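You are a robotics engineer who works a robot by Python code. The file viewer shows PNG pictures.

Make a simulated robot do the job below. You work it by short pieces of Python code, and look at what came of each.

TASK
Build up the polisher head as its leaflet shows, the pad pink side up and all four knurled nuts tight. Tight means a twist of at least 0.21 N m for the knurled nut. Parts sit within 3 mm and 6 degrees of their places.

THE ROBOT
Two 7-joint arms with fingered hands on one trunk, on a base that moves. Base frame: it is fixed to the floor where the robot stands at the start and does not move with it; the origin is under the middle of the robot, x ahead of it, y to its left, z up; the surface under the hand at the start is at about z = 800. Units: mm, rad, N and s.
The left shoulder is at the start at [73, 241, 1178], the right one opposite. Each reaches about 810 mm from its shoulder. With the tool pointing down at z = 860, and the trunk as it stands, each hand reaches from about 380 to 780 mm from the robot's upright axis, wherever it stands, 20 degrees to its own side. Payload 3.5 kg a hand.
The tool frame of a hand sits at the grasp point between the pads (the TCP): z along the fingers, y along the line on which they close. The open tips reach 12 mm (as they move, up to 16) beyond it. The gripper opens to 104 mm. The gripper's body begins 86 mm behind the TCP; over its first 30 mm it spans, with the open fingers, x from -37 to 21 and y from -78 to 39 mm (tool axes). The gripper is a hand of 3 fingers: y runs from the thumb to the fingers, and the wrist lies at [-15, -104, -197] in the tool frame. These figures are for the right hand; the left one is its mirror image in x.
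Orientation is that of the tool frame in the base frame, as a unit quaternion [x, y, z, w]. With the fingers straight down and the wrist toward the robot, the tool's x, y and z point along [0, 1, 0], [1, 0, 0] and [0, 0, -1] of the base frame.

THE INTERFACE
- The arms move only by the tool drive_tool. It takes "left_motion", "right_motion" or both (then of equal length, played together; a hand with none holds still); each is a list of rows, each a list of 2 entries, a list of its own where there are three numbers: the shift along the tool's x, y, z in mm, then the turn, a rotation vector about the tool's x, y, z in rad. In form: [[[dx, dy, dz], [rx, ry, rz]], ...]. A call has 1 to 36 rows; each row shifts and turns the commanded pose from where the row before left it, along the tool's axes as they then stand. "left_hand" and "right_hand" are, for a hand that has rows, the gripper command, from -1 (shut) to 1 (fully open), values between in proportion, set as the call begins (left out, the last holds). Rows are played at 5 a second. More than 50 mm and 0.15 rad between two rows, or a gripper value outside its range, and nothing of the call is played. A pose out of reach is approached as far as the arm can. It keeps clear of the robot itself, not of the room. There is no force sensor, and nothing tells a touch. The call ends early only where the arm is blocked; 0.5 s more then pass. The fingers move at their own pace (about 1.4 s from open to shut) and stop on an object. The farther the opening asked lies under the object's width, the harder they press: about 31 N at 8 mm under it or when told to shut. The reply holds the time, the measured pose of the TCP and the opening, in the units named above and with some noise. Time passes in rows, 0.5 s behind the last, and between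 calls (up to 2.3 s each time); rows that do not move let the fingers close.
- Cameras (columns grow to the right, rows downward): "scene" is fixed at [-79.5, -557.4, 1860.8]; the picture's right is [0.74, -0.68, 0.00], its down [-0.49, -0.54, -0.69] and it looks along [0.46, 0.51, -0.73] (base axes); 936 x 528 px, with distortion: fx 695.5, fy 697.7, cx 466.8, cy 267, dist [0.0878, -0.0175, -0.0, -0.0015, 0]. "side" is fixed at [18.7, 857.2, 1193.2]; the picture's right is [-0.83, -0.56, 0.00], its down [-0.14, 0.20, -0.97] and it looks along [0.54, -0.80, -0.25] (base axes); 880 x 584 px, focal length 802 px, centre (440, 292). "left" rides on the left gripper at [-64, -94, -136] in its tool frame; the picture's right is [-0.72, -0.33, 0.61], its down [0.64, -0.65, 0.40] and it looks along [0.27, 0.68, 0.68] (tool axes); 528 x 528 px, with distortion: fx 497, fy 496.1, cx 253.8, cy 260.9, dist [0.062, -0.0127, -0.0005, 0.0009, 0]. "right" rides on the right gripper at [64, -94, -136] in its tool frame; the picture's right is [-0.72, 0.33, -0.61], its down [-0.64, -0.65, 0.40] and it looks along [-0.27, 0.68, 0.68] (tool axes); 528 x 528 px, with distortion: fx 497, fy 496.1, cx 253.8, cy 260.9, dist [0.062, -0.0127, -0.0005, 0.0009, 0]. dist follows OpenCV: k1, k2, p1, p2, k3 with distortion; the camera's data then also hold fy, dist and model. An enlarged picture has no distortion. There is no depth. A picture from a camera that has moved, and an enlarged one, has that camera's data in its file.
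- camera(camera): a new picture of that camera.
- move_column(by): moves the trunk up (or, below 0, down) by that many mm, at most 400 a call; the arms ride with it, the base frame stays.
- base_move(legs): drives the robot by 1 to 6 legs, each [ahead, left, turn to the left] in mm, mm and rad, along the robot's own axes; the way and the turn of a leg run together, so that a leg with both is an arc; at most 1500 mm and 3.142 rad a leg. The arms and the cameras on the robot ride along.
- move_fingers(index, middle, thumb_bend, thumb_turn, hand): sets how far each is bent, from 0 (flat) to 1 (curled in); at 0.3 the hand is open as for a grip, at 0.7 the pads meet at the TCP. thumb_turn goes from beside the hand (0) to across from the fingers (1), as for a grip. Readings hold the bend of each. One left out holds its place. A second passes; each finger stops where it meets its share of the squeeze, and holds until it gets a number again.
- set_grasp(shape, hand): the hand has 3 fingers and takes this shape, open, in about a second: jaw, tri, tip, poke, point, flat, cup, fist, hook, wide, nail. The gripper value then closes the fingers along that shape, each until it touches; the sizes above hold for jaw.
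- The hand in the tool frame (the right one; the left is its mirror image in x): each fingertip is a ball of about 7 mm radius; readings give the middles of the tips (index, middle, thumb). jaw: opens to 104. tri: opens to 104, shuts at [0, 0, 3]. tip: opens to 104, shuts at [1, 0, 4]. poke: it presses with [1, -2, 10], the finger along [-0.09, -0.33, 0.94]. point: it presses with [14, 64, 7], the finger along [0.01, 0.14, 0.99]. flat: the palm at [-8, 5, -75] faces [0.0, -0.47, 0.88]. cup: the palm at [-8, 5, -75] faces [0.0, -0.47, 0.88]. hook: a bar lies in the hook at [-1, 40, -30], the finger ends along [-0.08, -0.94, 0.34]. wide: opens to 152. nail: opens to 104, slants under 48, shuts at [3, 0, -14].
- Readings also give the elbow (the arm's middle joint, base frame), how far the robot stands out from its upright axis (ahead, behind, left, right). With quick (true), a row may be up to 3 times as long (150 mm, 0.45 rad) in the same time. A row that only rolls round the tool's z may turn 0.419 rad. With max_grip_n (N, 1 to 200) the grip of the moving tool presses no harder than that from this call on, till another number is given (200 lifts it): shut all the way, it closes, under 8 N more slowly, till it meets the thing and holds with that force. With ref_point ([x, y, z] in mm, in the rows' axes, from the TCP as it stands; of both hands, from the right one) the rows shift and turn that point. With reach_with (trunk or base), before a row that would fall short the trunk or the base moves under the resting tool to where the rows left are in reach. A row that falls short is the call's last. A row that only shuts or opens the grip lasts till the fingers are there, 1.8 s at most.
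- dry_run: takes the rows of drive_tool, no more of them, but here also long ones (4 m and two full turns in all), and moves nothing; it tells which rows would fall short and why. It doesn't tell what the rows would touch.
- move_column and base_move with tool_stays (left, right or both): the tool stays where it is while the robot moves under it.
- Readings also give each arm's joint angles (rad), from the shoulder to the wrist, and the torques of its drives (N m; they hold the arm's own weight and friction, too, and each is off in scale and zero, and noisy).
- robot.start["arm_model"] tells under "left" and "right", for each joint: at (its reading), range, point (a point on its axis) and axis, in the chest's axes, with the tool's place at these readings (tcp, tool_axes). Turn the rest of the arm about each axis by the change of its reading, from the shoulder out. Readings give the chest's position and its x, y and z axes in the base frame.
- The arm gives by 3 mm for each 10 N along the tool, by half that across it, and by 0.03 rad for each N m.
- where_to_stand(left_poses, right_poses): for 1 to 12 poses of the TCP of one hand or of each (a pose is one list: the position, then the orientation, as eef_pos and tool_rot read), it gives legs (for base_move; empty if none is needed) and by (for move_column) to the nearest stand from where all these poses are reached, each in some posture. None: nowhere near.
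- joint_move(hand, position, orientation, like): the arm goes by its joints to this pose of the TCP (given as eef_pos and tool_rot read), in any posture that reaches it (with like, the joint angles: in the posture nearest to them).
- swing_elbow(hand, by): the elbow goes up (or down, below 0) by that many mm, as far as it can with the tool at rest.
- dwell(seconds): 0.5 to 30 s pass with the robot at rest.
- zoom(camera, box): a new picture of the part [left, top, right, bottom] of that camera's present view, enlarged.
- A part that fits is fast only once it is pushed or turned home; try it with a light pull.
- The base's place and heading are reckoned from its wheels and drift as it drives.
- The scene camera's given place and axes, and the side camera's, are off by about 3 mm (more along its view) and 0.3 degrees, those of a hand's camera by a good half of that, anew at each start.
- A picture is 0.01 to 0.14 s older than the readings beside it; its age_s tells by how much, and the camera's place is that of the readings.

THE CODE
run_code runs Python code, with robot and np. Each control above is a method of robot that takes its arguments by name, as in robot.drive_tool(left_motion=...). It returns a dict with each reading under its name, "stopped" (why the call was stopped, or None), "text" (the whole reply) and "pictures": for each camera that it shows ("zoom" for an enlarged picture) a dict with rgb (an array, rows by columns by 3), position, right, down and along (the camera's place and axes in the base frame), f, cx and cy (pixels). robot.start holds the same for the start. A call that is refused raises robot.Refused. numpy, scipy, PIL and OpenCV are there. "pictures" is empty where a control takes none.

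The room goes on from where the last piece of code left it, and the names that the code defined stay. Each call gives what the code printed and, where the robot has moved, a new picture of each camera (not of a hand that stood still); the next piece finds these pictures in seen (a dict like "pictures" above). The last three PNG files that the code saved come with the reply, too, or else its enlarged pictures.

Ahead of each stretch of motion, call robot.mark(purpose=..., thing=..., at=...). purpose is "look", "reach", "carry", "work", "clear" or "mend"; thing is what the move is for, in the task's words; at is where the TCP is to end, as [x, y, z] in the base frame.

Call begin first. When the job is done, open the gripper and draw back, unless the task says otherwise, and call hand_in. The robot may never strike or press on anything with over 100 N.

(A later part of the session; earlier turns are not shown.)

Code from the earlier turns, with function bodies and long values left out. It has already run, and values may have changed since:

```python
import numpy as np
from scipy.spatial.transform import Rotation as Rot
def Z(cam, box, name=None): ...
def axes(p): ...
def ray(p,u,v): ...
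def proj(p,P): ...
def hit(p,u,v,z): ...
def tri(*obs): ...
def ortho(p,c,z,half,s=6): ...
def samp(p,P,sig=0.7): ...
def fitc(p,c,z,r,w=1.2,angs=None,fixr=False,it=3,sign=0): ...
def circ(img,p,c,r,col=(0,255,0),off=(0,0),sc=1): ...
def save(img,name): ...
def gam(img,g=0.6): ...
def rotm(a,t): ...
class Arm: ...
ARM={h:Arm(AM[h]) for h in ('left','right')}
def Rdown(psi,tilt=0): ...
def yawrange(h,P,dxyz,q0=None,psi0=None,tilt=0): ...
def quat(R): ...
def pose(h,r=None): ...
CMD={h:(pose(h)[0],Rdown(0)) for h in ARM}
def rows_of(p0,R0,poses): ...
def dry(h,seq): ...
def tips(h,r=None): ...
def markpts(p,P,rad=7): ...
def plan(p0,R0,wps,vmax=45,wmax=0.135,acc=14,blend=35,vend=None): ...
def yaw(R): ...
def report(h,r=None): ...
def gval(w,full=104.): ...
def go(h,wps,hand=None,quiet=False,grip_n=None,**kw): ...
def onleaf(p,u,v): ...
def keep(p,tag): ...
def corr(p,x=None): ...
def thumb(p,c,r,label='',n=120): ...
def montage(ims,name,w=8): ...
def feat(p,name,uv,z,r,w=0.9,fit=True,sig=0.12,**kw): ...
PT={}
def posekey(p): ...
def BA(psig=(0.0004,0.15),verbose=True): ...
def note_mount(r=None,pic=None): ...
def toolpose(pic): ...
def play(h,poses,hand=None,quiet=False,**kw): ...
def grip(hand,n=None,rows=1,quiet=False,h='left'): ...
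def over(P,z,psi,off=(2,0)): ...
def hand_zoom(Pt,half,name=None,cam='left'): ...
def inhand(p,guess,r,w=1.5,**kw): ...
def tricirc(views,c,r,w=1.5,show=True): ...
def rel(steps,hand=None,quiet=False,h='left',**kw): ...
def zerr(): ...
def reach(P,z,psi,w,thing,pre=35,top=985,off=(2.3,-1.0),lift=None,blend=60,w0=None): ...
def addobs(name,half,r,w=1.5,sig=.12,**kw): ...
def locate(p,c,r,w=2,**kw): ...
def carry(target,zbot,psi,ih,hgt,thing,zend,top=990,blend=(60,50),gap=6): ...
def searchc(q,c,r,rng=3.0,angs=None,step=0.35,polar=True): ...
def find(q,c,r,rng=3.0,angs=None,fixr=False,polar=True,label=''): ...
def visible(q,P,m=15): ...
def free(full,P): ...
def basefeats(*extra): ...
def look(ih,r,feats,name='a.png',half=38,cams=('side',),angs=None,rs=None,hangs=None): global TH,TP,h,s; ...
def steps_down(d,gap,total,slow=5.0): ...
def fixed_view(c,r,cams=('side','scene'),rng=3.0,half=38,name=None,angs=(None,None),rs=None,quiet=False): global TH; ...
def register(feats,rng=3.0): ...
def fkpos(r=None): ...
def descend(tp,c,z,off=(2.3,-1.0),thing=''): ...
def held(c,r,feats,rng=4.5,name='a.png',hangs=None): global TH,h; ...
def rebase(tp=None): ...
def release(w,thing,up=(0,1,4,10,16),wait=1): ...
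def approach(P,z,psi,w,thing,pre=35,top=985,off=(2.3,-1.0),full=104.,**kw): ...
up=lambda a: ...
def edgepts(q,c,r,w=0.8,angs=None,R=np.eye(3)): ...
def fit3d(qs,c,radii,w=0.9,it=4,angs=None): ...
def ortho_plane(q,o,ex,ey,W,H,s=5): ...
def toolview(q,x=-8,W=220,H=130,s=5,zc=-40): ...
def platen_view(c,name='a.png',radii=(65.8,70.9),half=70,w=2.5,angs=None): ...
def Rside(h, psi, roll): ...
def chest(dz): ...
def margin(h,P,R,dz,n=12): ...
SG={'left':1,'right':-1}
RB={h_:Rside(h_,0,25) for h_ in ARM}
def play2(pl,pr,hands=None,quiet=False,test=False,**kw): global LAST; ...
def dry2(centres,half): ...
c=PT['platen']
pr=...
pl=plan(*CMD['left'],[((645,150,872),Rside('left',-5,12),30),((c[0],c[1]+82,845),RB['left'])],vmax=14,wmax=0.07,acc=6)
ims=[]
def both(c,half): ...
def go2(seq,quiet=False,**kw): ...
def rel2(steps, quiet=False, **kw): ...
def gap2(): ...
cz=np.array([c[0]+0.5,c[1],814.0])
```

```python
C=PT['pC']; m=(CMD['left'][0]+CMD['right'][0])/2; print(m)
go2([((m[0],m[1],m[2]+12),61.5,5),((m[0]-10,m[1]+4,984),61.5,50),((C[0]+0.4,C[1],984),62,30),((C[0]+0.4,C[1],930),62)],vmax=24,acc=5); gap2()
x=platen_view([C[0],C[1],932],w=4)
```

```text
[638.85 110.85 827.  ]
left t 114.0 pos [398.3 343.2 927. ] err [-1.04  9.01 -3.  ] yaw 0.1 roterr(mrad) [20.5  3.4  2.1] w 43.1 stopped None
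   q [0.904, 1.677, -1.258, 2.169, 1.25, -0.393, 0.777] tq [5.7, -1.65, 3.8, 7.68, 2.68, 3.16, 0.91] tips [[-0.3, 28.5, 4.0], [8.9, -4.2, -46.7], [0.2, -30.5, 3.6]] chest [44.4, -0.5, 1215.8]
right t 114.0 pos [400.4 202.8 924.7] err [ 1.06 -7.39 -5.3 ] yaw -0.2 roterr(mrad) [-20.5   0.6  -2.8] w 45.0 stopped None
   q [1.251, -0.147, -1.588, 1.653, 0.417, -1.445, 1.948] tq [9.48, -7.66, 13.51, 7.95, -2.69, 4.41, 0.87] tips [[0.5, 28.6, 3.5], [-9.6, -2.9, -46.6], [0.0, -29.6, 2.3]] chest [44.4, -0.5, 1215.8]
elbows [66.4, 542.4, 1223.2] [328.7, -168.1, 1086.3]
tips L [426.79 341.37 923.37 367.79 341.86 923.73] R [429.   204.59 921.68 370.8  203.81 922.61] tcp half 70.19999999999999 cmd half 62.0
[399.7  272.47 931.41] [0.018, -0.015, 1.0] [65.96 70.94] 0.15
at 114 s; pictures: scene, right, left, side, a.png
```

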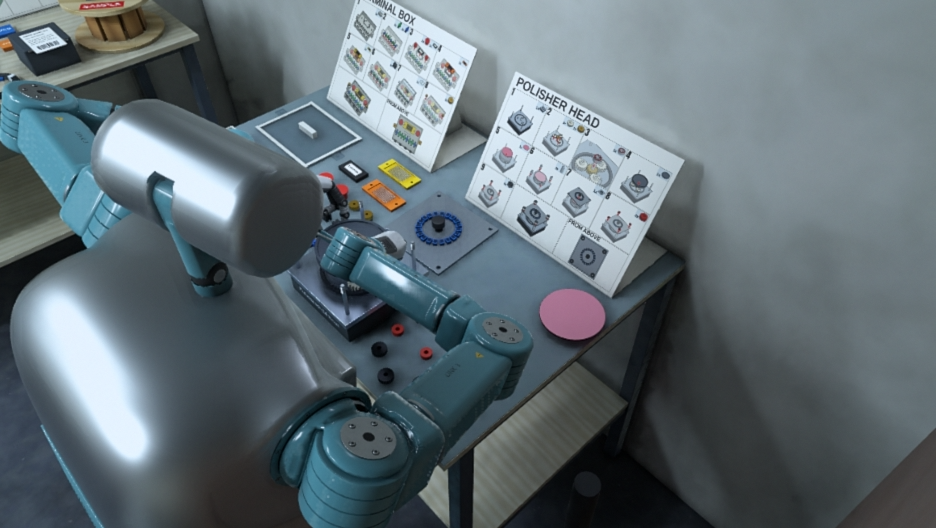

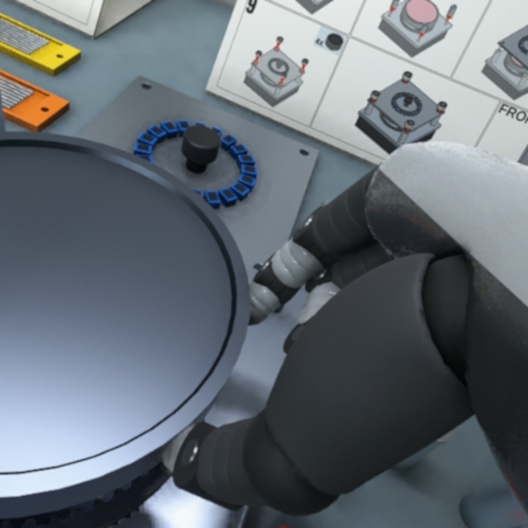

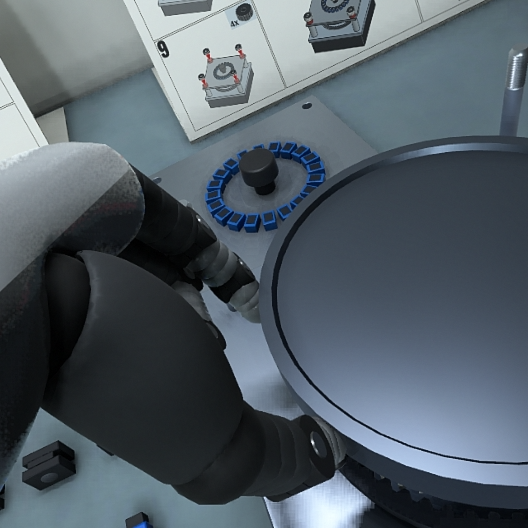

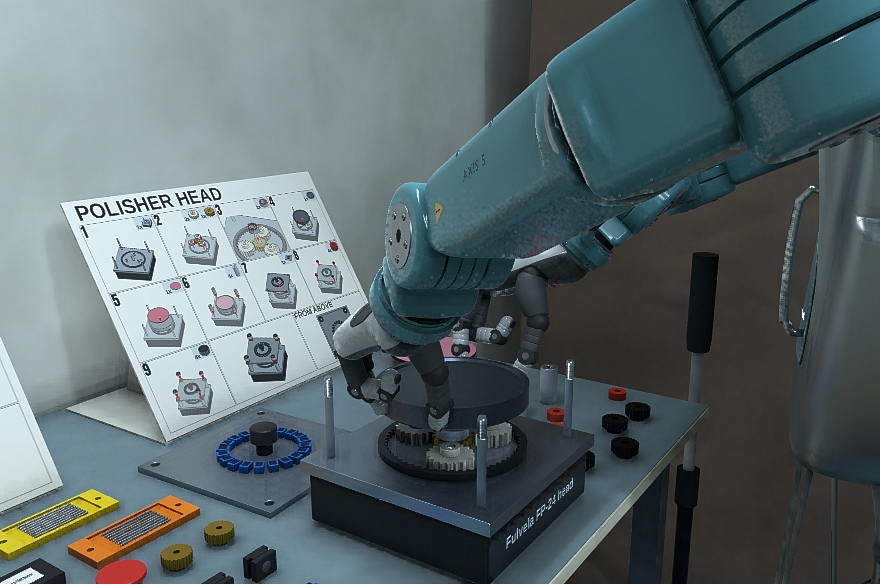

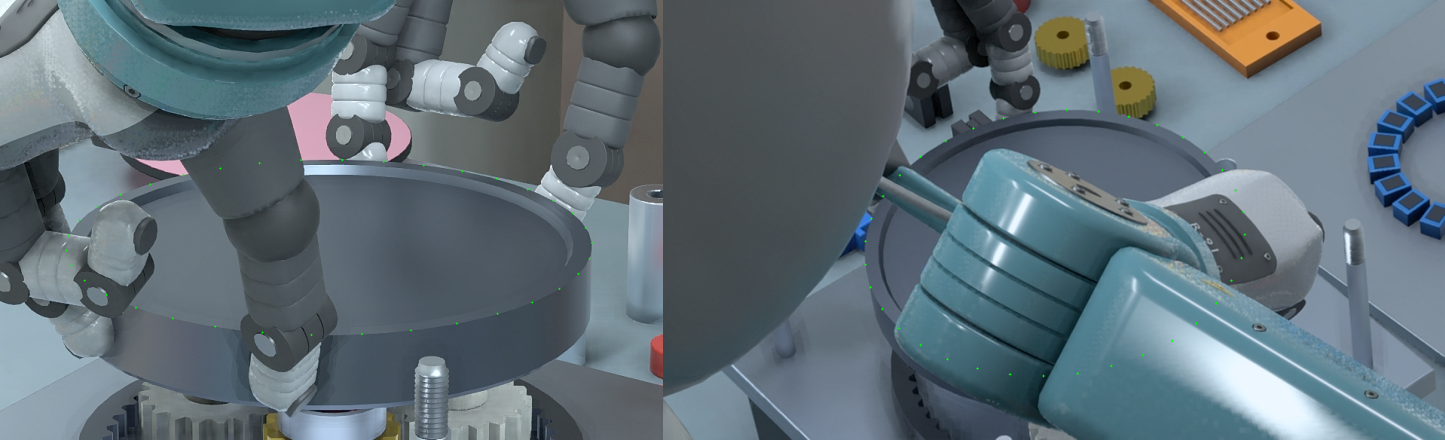

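```python
def adj2(d,rot,n=3,dh=0,quiet=True):
    m=(CMD['left'][0]+CMD['right'][0])/2; P={h_:[] for h_ in ARM}
    for k in range(1,n+1):
        t=k/n; t=t*(2-t) if n>1 else t; Rr=Rot.from_rotvec(np.array(rot)*t).as_matrix()
        for h_ in ARM:
            p,R=CMD[h_]; P[h_].append((m+Rr@(p-m)+np.array(d)*t+[0,SG[h_]*dh*t,0],Rr@R))
    return play2(P['left'],P['right'],quiet=quiet)
cc,nn=x[0],x[1]; rot=np.cross(nn,[0,0,1.]); mid=cc-nn*10; d=np.r_[(C-mid)[:2],-8.0]; print(d,rot)
adj2(d,rot)
x=platen_view([C[0],C[1],cc[2]-8],w=2); print('bottom off',C-(x[0]-20.6*x[1]))
```

```text
[-0.57 -0.43 -8.  ] [-0.02 -0.02  0.  ]
[399.44 272.68 923.25] [-0.003, -0.001, 1.0] [65.87 70.86] 0.13
bottom off [-0.56 -0.51 -4.51]
at 115 s; pictures: scene, right, left, side, a.png
```

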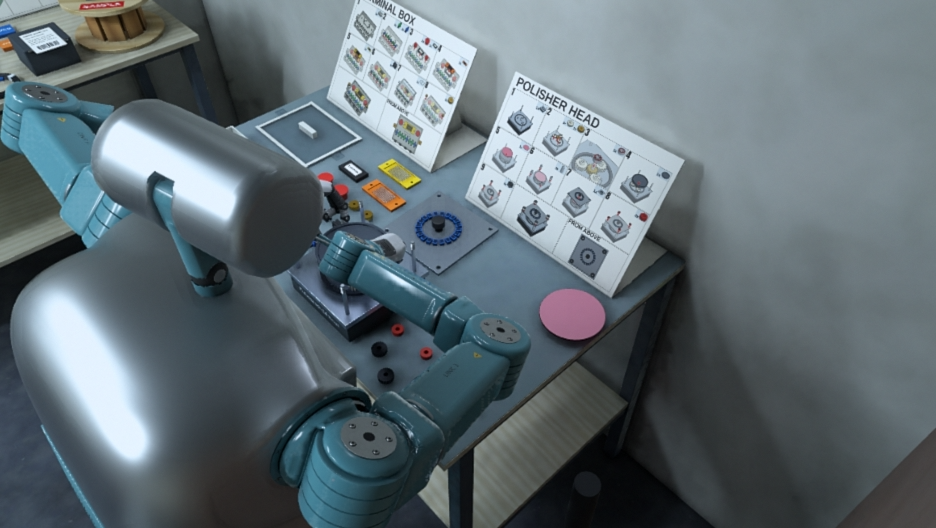

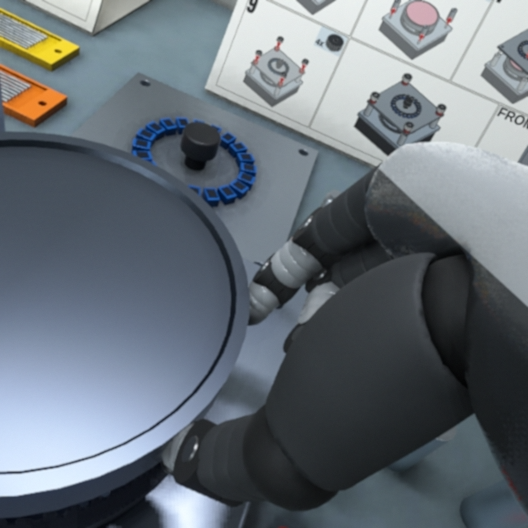

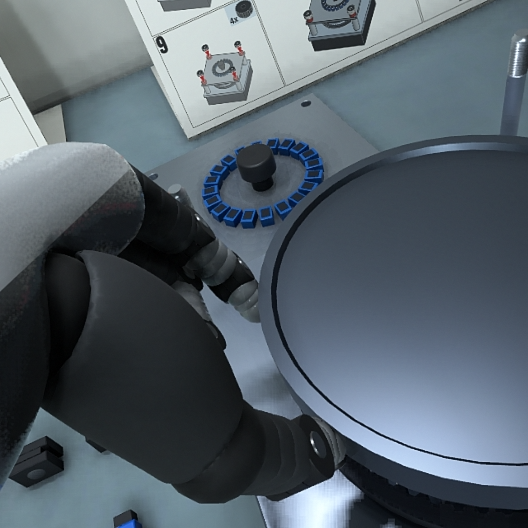

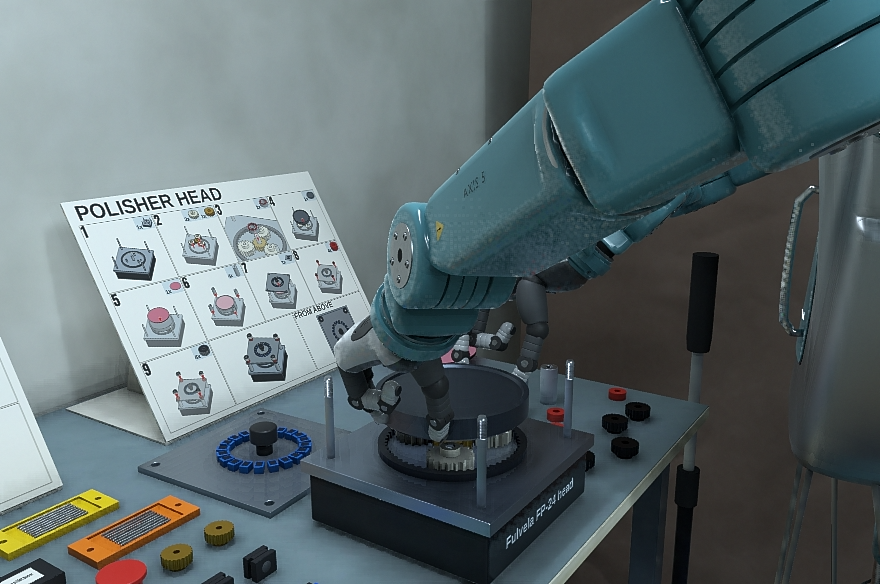

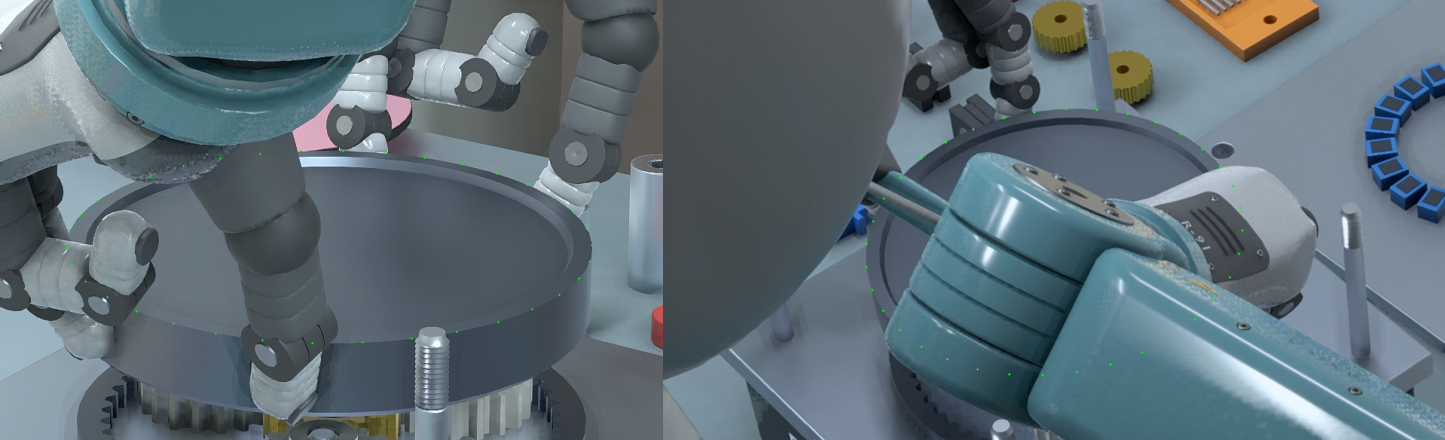

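```python
rel2([(-0.6,-0.55,-1.5),(0,0,-2),(0,0,-2),(0,0,-2),(0,0,-2.5),(0,0,-2)],quiet=True)
x=platen_view([C[0],C[1],911.3],w=2.5)
if x[0][2]<912.5:
    rel2([(0,0,-2.5),(0,0,-2.5),(0,0,-2),(0,0,-1)])
    x=platen_view([C[0],C[1],907.5],w=2.5)
```

```text
[398.69 272.26 911.32] [-0.003, 0.005, 1.0] [65.92 70.96] 0.12
left t 118.2 pos [398.4 342.8 900.3] err [ 0.22  9.6  -0.74] yaw 0.5 roterr(mrad) [18.3 -0.1  8.6] w 43.8 stopped None
   q [0.862, 1.639, -1.312, 2.122, 1.117, -0.295, 0.862] tq [4.24, -2.59, 2.33, 7.86, 2.09, 2.61, 0.55] tips [[-0.3, 28.5, 4.0], [8.9, -4.2, -46.7], [0.0, -30.1, 3.1]] chest [43.2, 0.3, 1215.3]
right t 118.2 pos [400.  203.  899.7] err [ 1.84 -6.21 -3.26] yaw -0.3 roterr(mrad) [-15.   -2.2  -6.1] w 44.3 stopped None
   q [1.211, -0.152, -1.634, 1.62, 0.354, -1.417, 1.96] tq [8.19, -7.33, 10.36, 7.86, -1.9, 4.08, 0.66] tips [[0.5, 28.6, 3.5], [-9.6, -2.9, -46.6], [0.0, -29.6, 2.3]] chest [43.2, 0.3, 1215.3]
elbows [74.2, 545.1, 1212.3] [322.1, -169.0, 1075.1]
[399.06 272.08 906.76] [-0.001, 0.001, 1.0] [65.92 70.9 ] 0.13
at 118 s; pictures: scene, right, left, side, a.png
```

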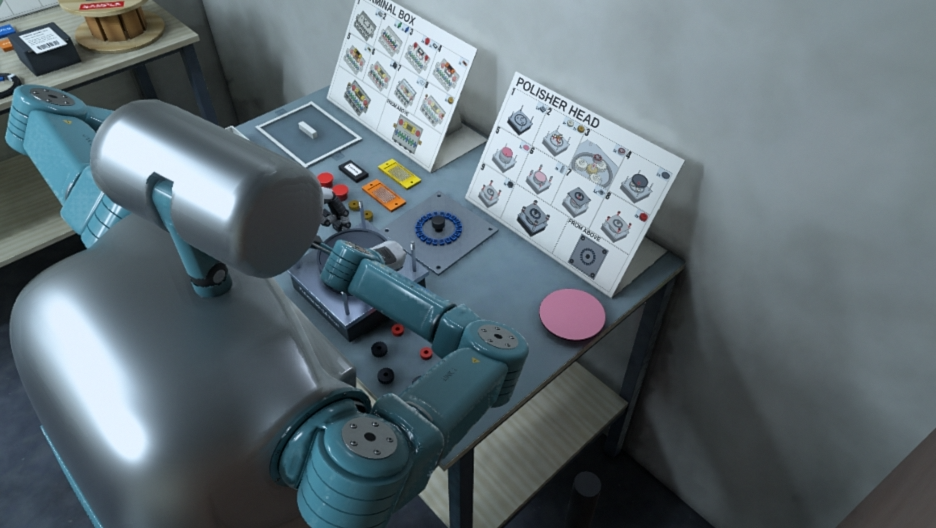

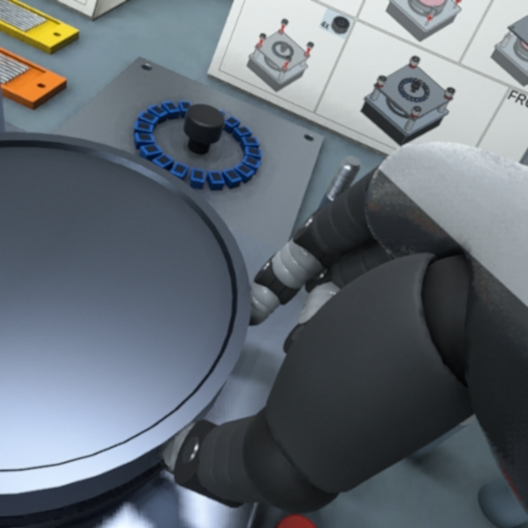

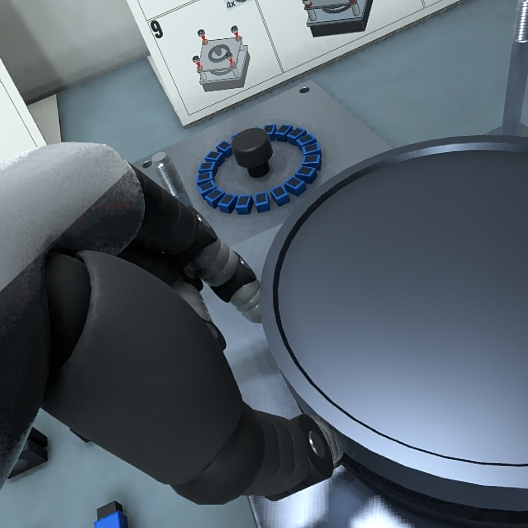

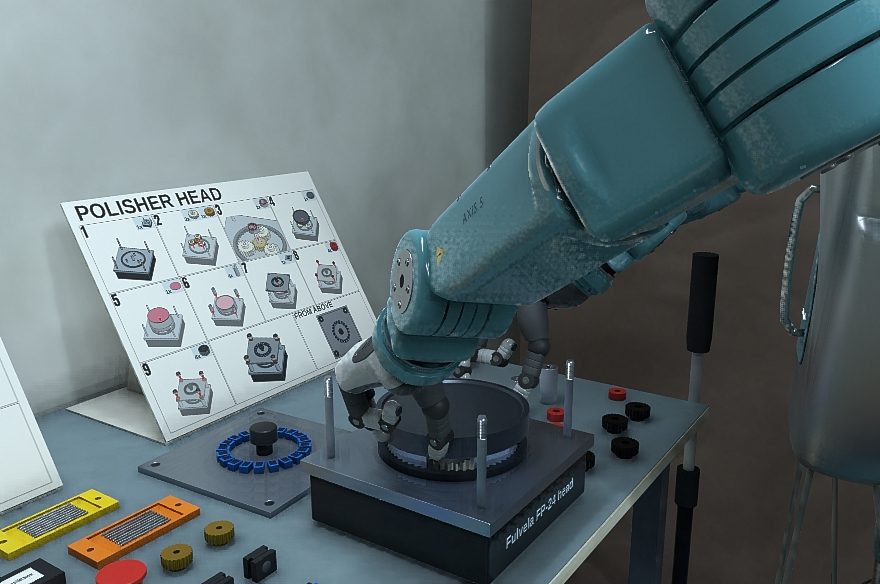

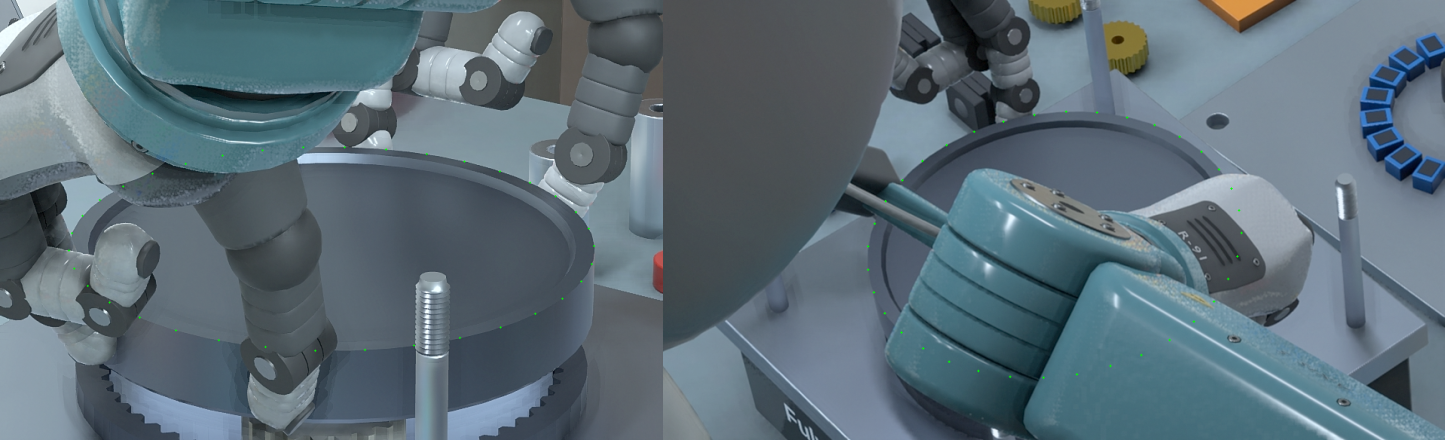

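```python
robot.mark(purpose='clear',thing='platen',at=[399,351,975])
rel2([(0,0,0,3),(0,0,0,5),(0,0,0,5),(0,0,2,4),(0,0,8,1)],quiet=True)
for h_ in ARM: CMD[h_]=(CMD[h_][0],CMD[h_][1])
PD=PT['pad']; print(PD)
robot.mark(purpose='reach',thing='pad',at=[PD[0],PD[1]+60,821])
go2([((C[0],C[1],980),79,30),((520,120,975),76,60),((PD[0],PD[1],890),74,35),((PD[0]+.5,PD[1],848),73)],vmax=42,acc=12,vend=9); gap2()
x=platen_view([C[0],C[1],906.8],w=2,name='b.png')
ims=[]
for cm in ('side','scene'):
    q=corr(hand_zoom(PD+[0,0,15],85,None,cm)); ims.append(gam(markpts(q,np.vstack([tips('left')[[0,2]],tips('right')[[0,2]]])),.7)[:526])
save(np.hstack(ims),'a.png')
```

```text
[655.35 -66.89 820.16]
left t 123.6 pos [654.6   6.1 847.1] err [-1.25 -0.01 -0.9 ] yaw -0.2 roterr(mrad) [-1.2 -2.3 -3.8] w 39.8 stopped None
   q [1.173, 0.171, -1.26, 0.934, 0.812, -0.689, 0.986] tq [15.1, -0.61, 1.98, 2.23, -0.18, 0.71, 0.1] tips [[-0.6, 29.4, 5.1], [8.9, -4.2, -46.7], [-0.1, -28.6, 2.3]] chest [42.0, 0.3, 1216.3]
right t 123.6 pos [ 655.3 -140.7  847.3] err [-0.55 -0.81 -0.7 ] yaw 0.2 roterr(mrad) [ 2.8 -0.6  2.8] w 42.4 stopped None
   q [1.25, 0.517, -1.452, 1.096, 1.168, -0.546, 0.81] tq [11.41, 1.16, 7.08, 3.88, -0.27, 0.71, 0.03] tips [[-0.3, 29.1, 4.7], [-9.6, -2.9, -46.6], [1.0, -29.3, 3.0]] chest [42.0, 0.3, 1216.3]
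elbows [328.9, 266.5, 1070.7] [314.7, -363.4, 1102.7]
tips L [684.     3.28 842.8  626.     5.14 844.99] R [ 684.4  -138.89  842.94  626.   -138.6   844.99] tcp half 73.39999999999999 cmd half 73.0
[399.26 271.79 906.79] [0.0, -0.001, 1.0] [65.9  70.89] 0.08
at 124 s; pictures: scene, right, left, side, b.png, a.png
```

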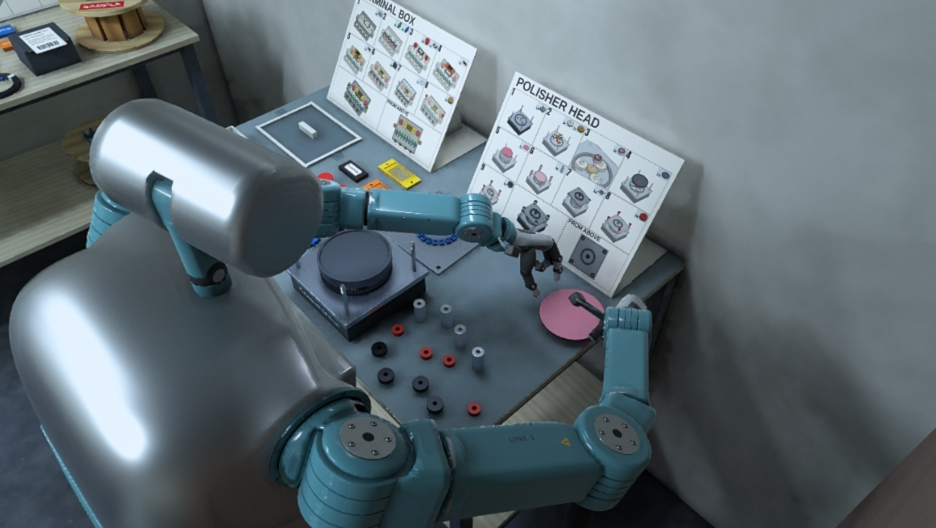

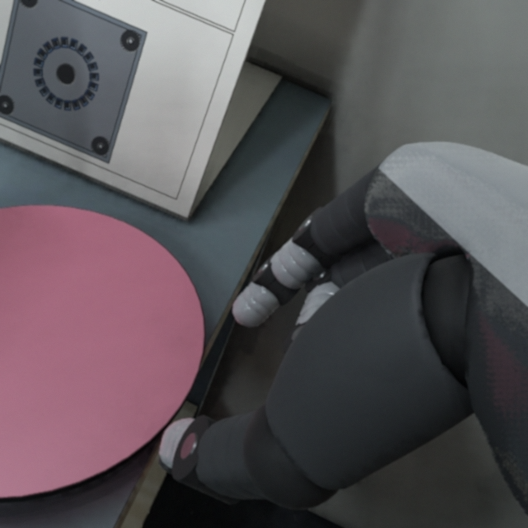

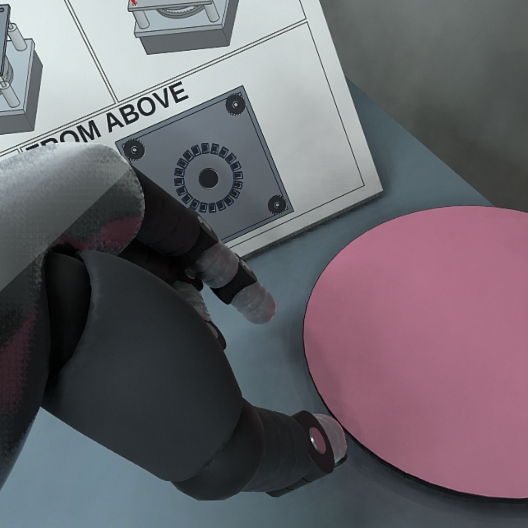

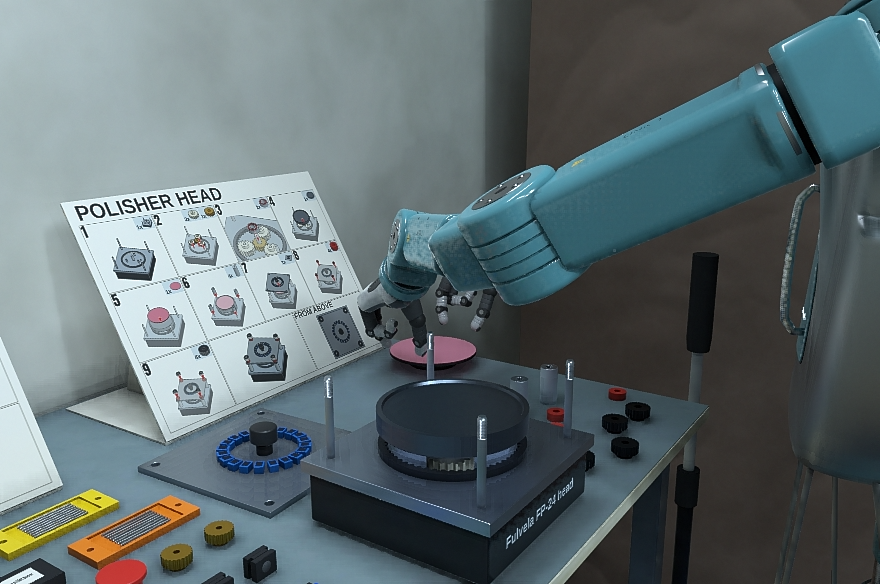

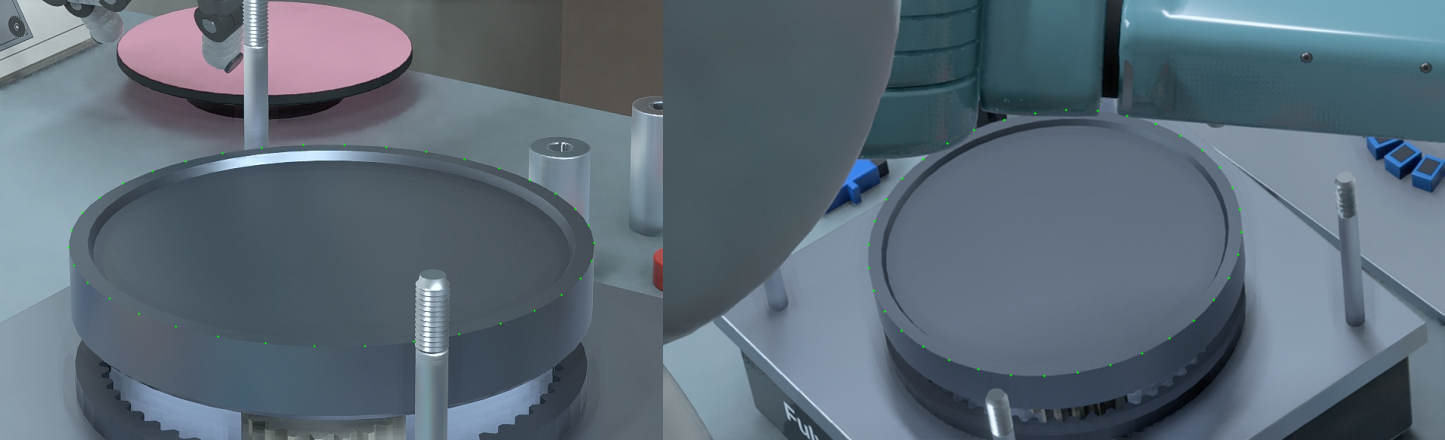

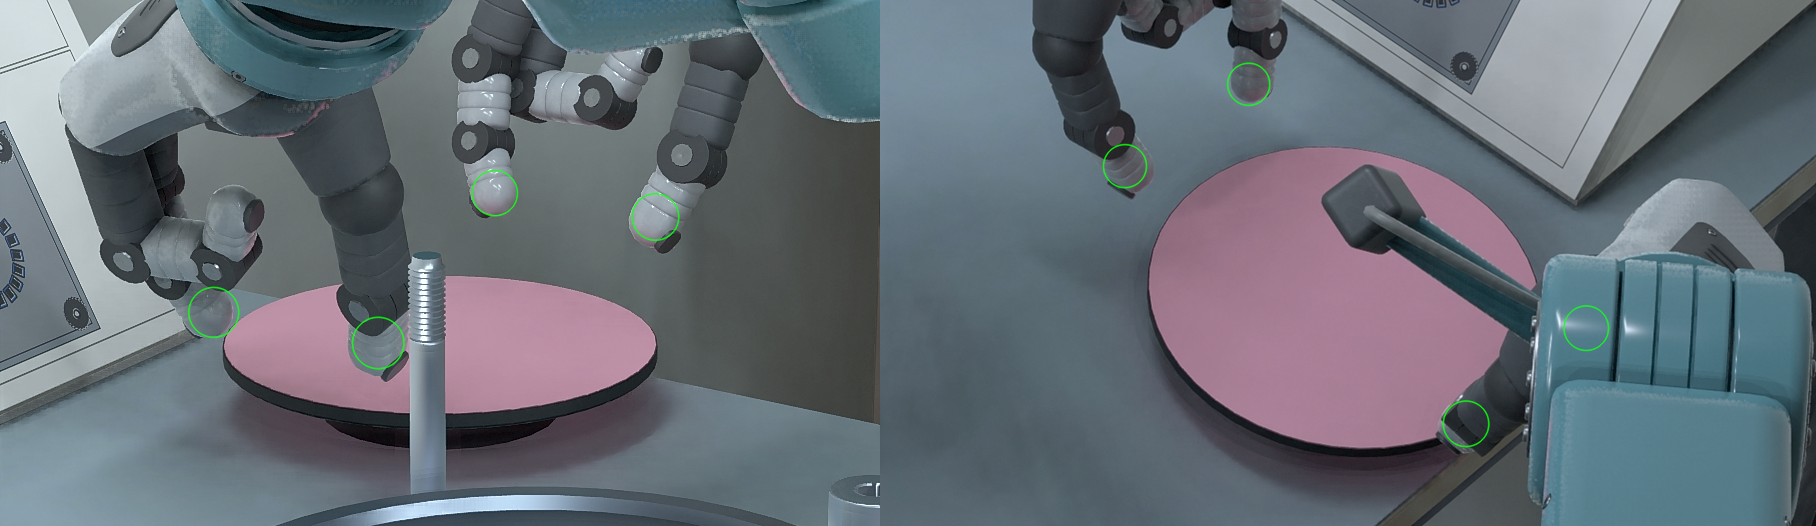

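```python
adj2([0.6,0.4,-25.6],[0,-0.015,0],n=6,dh=-4); gap2()
zt=np.mean([tips(h_)[[0,2],2].mean() for h_ in ARM]); print('tip height',zt)
q=corr(hand_zoom(PD+[0,0,8],62,None,'side')); save(gam(markpts(q,np.vstack([tips('left')[[0,2]],tips('right')[[0,2]]])),.7),'a.png')
```

```text
tips L [684.76  -0.47 816.77 626.73   1.31 818.23] R [ 684.46 -133.    817.46  626.03 -132.69  818.67] tcp half 68.55000000000001 cmd half 69.0
tip height 817.782048516538
at 125 s; pictures: scene, right, left, side, a.png
```

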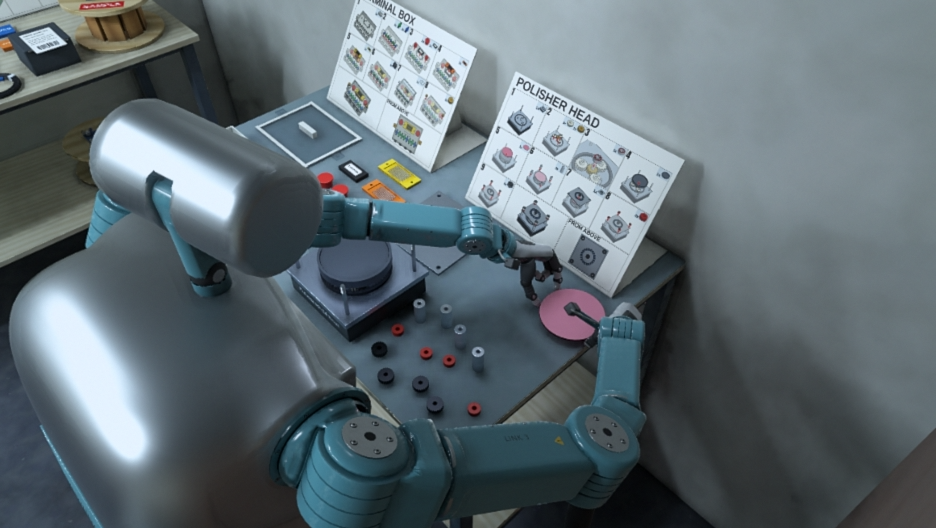

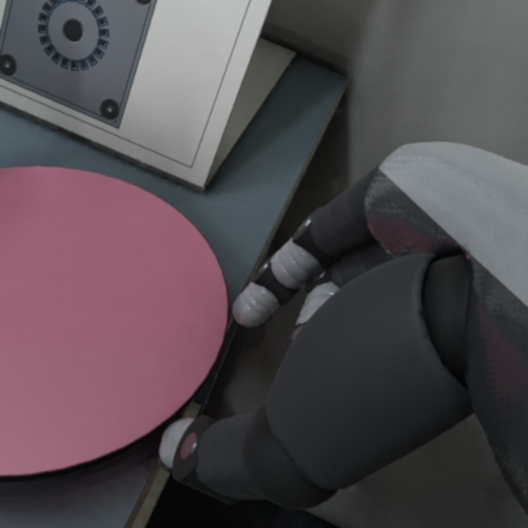

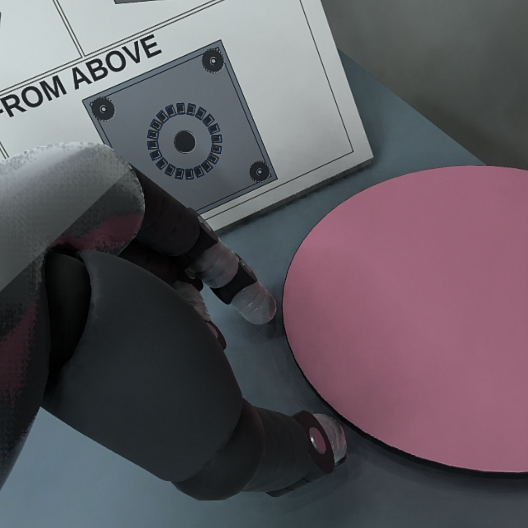

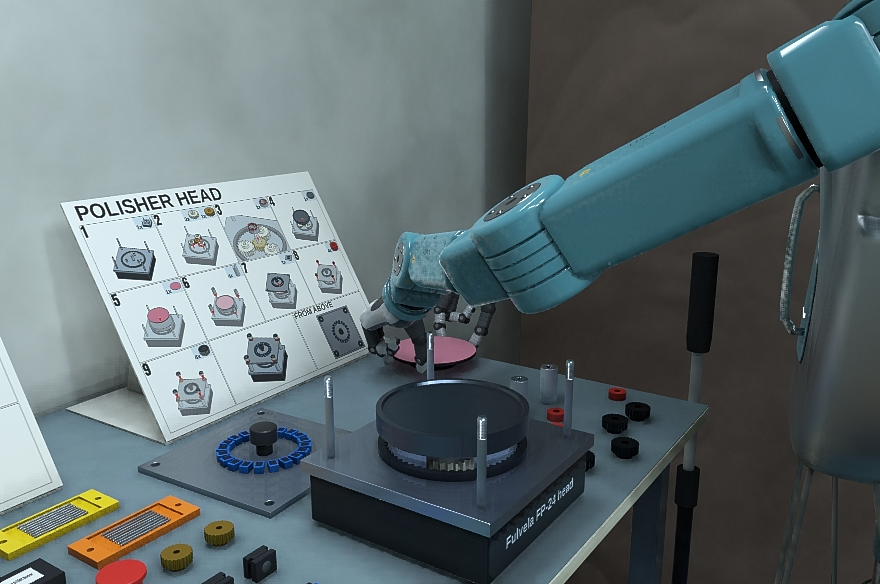

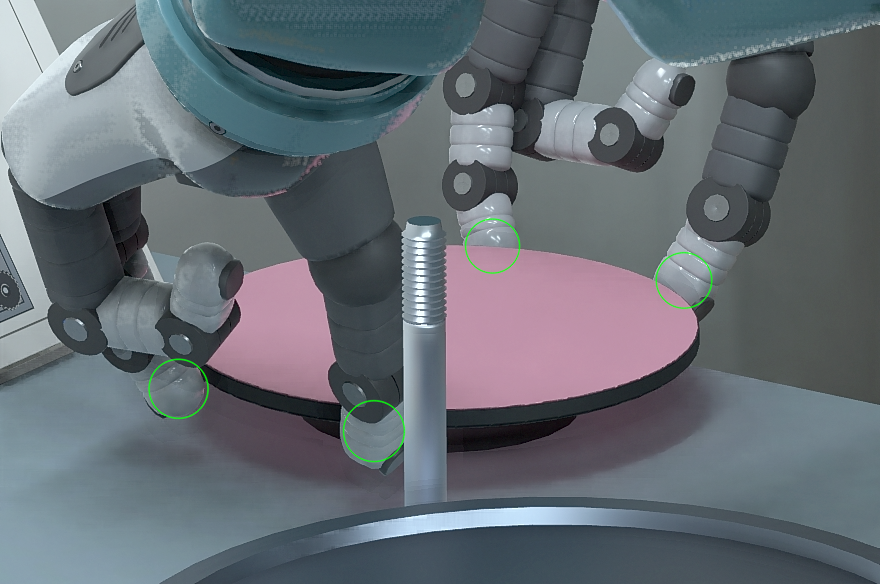

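```python
rel2([(0,-0.5,0,-3),(0,0,0,-2.5),(0,0,0,-2),(0,0,0,-1.5),(0,0,0,-1)],quiet=True); gap2()
robot.mark(purpose='carry',thing='pad',at=[399,331,920])
rel2([(0,0,2),(0,0,5),(0,0,6),(0,0,5)]); gap2()
x=platen_view(PD+[0,0,17],radii=(63.0,),w=3,half=66)
```

```text
tips L [686.84  -4.66 817.79 626.95  -3.75 816.29] R [ 684.45 -128.57  818.09  624.83 -130.39  818.78] tcp half 62.7 cmd half 59.00000000000001
left t 128.0 pos [656.6  -3.9 836.6] err [ 0.15  4.09 -3.8 ] yaw 0.1 roterr(mrad) [5.7 3.6 1.1] w 41.9 stopped None
   q [1.157, 0.126, -1.251, 0.88, 0.77, -0.668, 0.991] tq [15.81, -5.55, 2.17, 4.03, 0.94, 1.64, 0.25] tips [[0.8, 27.4, 3.8], [9.4, -4.4, -51.1], [3.1, -29.5, 3.3]] chest [42.1, 0.3, 1216.3]
right t 128.0 pos [ 655.1 -130.6  837.9] err [-1.35 -4.61 -2.5 ] yaw -0.1 roterr(mrad) [-3.   0.9 -1.7] w 45.2 stopped None
   q [1.225, 0.485, -1.44, 1.079, 1.094, -0.539, 0.853] tq [12.43, -2.27, 8.11, 6.71, 0.94, 1.58, 0.22] tips [[0.5, 28.4, 4.1], [-9.6, -2.9, -46.6], [-0.3, -31.5, 2.9]] chest [42.1, 0.3, 1216.3]
elbows [327.5, 254.1, 1069.2] [315.7, -354.9, 1092.3]
tips L [684.04  -4.73 833.12 627.15  -2.49 831.97] R [ 683.55 -128.47  834.79  623.64 -129.6   834.7 ] tcp half 63.349999999999994 cmd half 59.00000000000001
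[655.29 -66.47 836.38] [-0.003, 0.01, 1.0] [62.9] 0.12
at 128 s; pictures: scene, right, left, side, a.png
```

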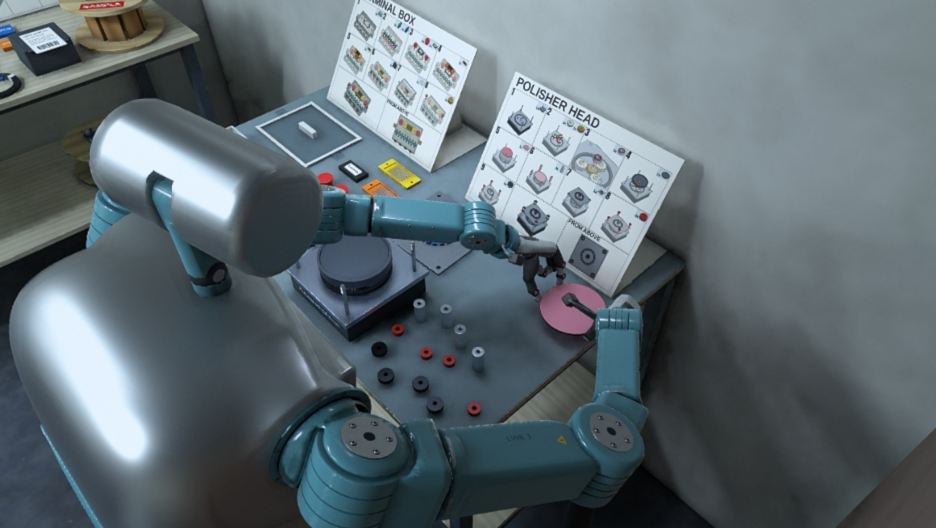

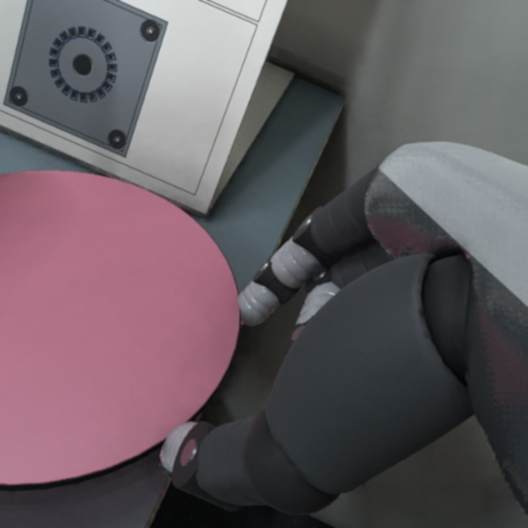

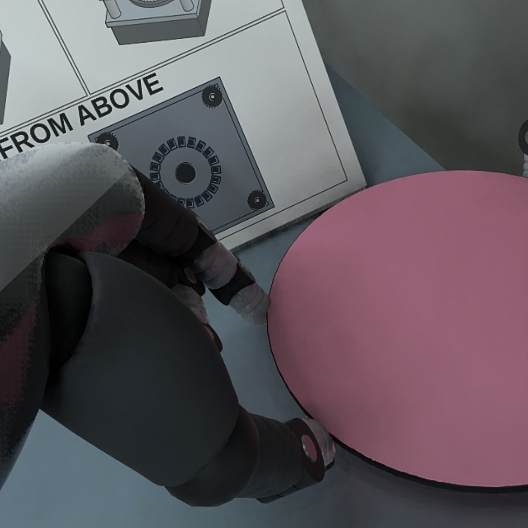

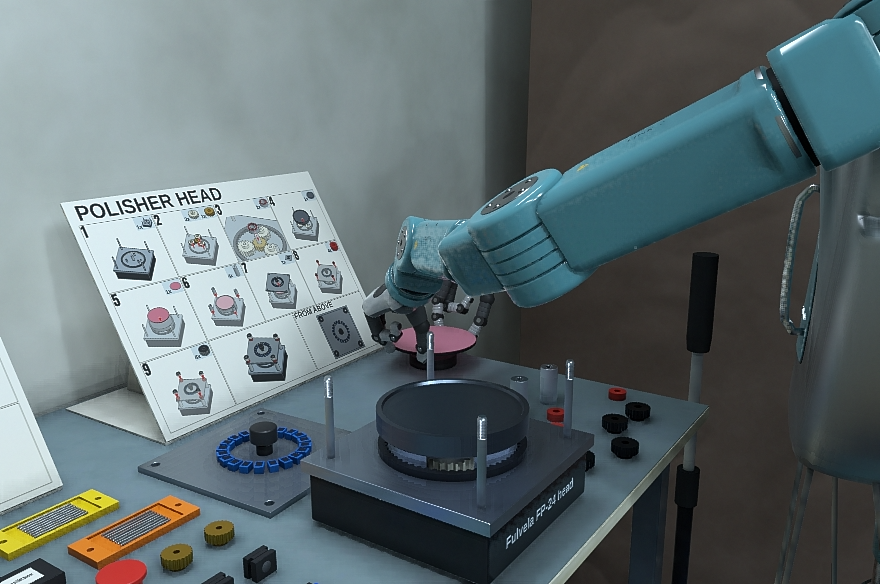

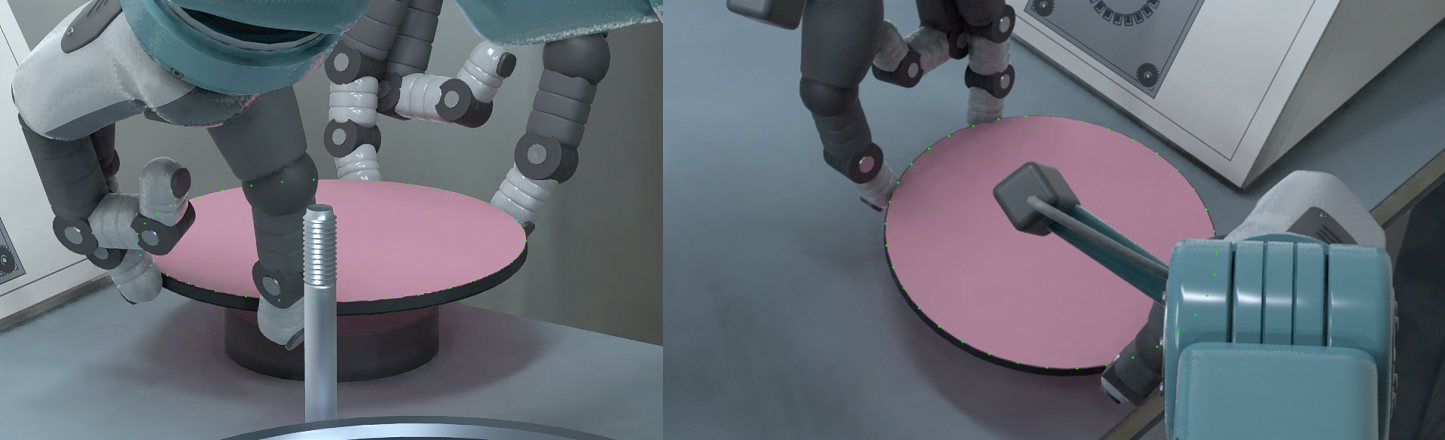

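```python
m=(CMD['left'][0]+CMD['right'][0])/2; PC=np.array([399.2,271.9,906.8])
go2([((m[0]-5,m[1]+5,900),58.5,35),((540,100,980),58.5,60),((PC[0]+1.2,PC[1]-.5,980),58.5,25),((PC[0]+1.2,PC[1]-.5,932),58.5)],vmax=26,acc=6); gap2()
x=platen_view([PC[0],PC[1],928],radii=(63.0,),w=4,half=66)
```

```text
left t 133.5 pos [400.9 334.  930.3] err [ 0.5  4.1 -1.7] yaw 0.4 roterr(mrad) [ 8.8 -1.5  6.1] w 42.0 stopped None
   q [0.862, 1.665, -1.208, 2.183, 1.208, -0.403, 0.84] tq [4.7, 2.71, 2.88, 3.8, 1.13, 1.7, 0.37] tips [[1.1, 30.0, 3.5], [9.2, -4.6, -48.9], [3.7, -29.0, 2.9]] chest [42.1, 0.3, 1216.0]
right t 133.5 pos [399.4 210.1 929.9] err [-1.  -2.8 -2.1] yaw -0.3 roterr(mrad) [-4.7 -0.2 -5.8] w 44.2 stopped None
   q [1.285, -0.164, -1.606, 1.635, 0.44, -1.426, 1.979] tq [8.48, -4.22, 9.76, 5.0, -1.79, 2.04, 0.33] tips [[0.5, 28.4, 4.1], [-9.6, -2.9, -46.6], [-0.3, -31.5, 2.9]] chest [42.1, 0.3, 1216.0]
elbows [68.3, 541.8, 1221.0] [331.9, -163.4, 1097.5]
tips L [430.91 333.73 926.71 371.89 335.99 926.08] R [427.81 212.1  926.39 367.91 211.22 927.14] tcp half 61.95 cmd half 58.5
[399.88 272.66 928.32] [0.014, 0.003, 1.0] [62.93] 0.15
at 134 s; pictures: scene, right, left, side, a.png
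```

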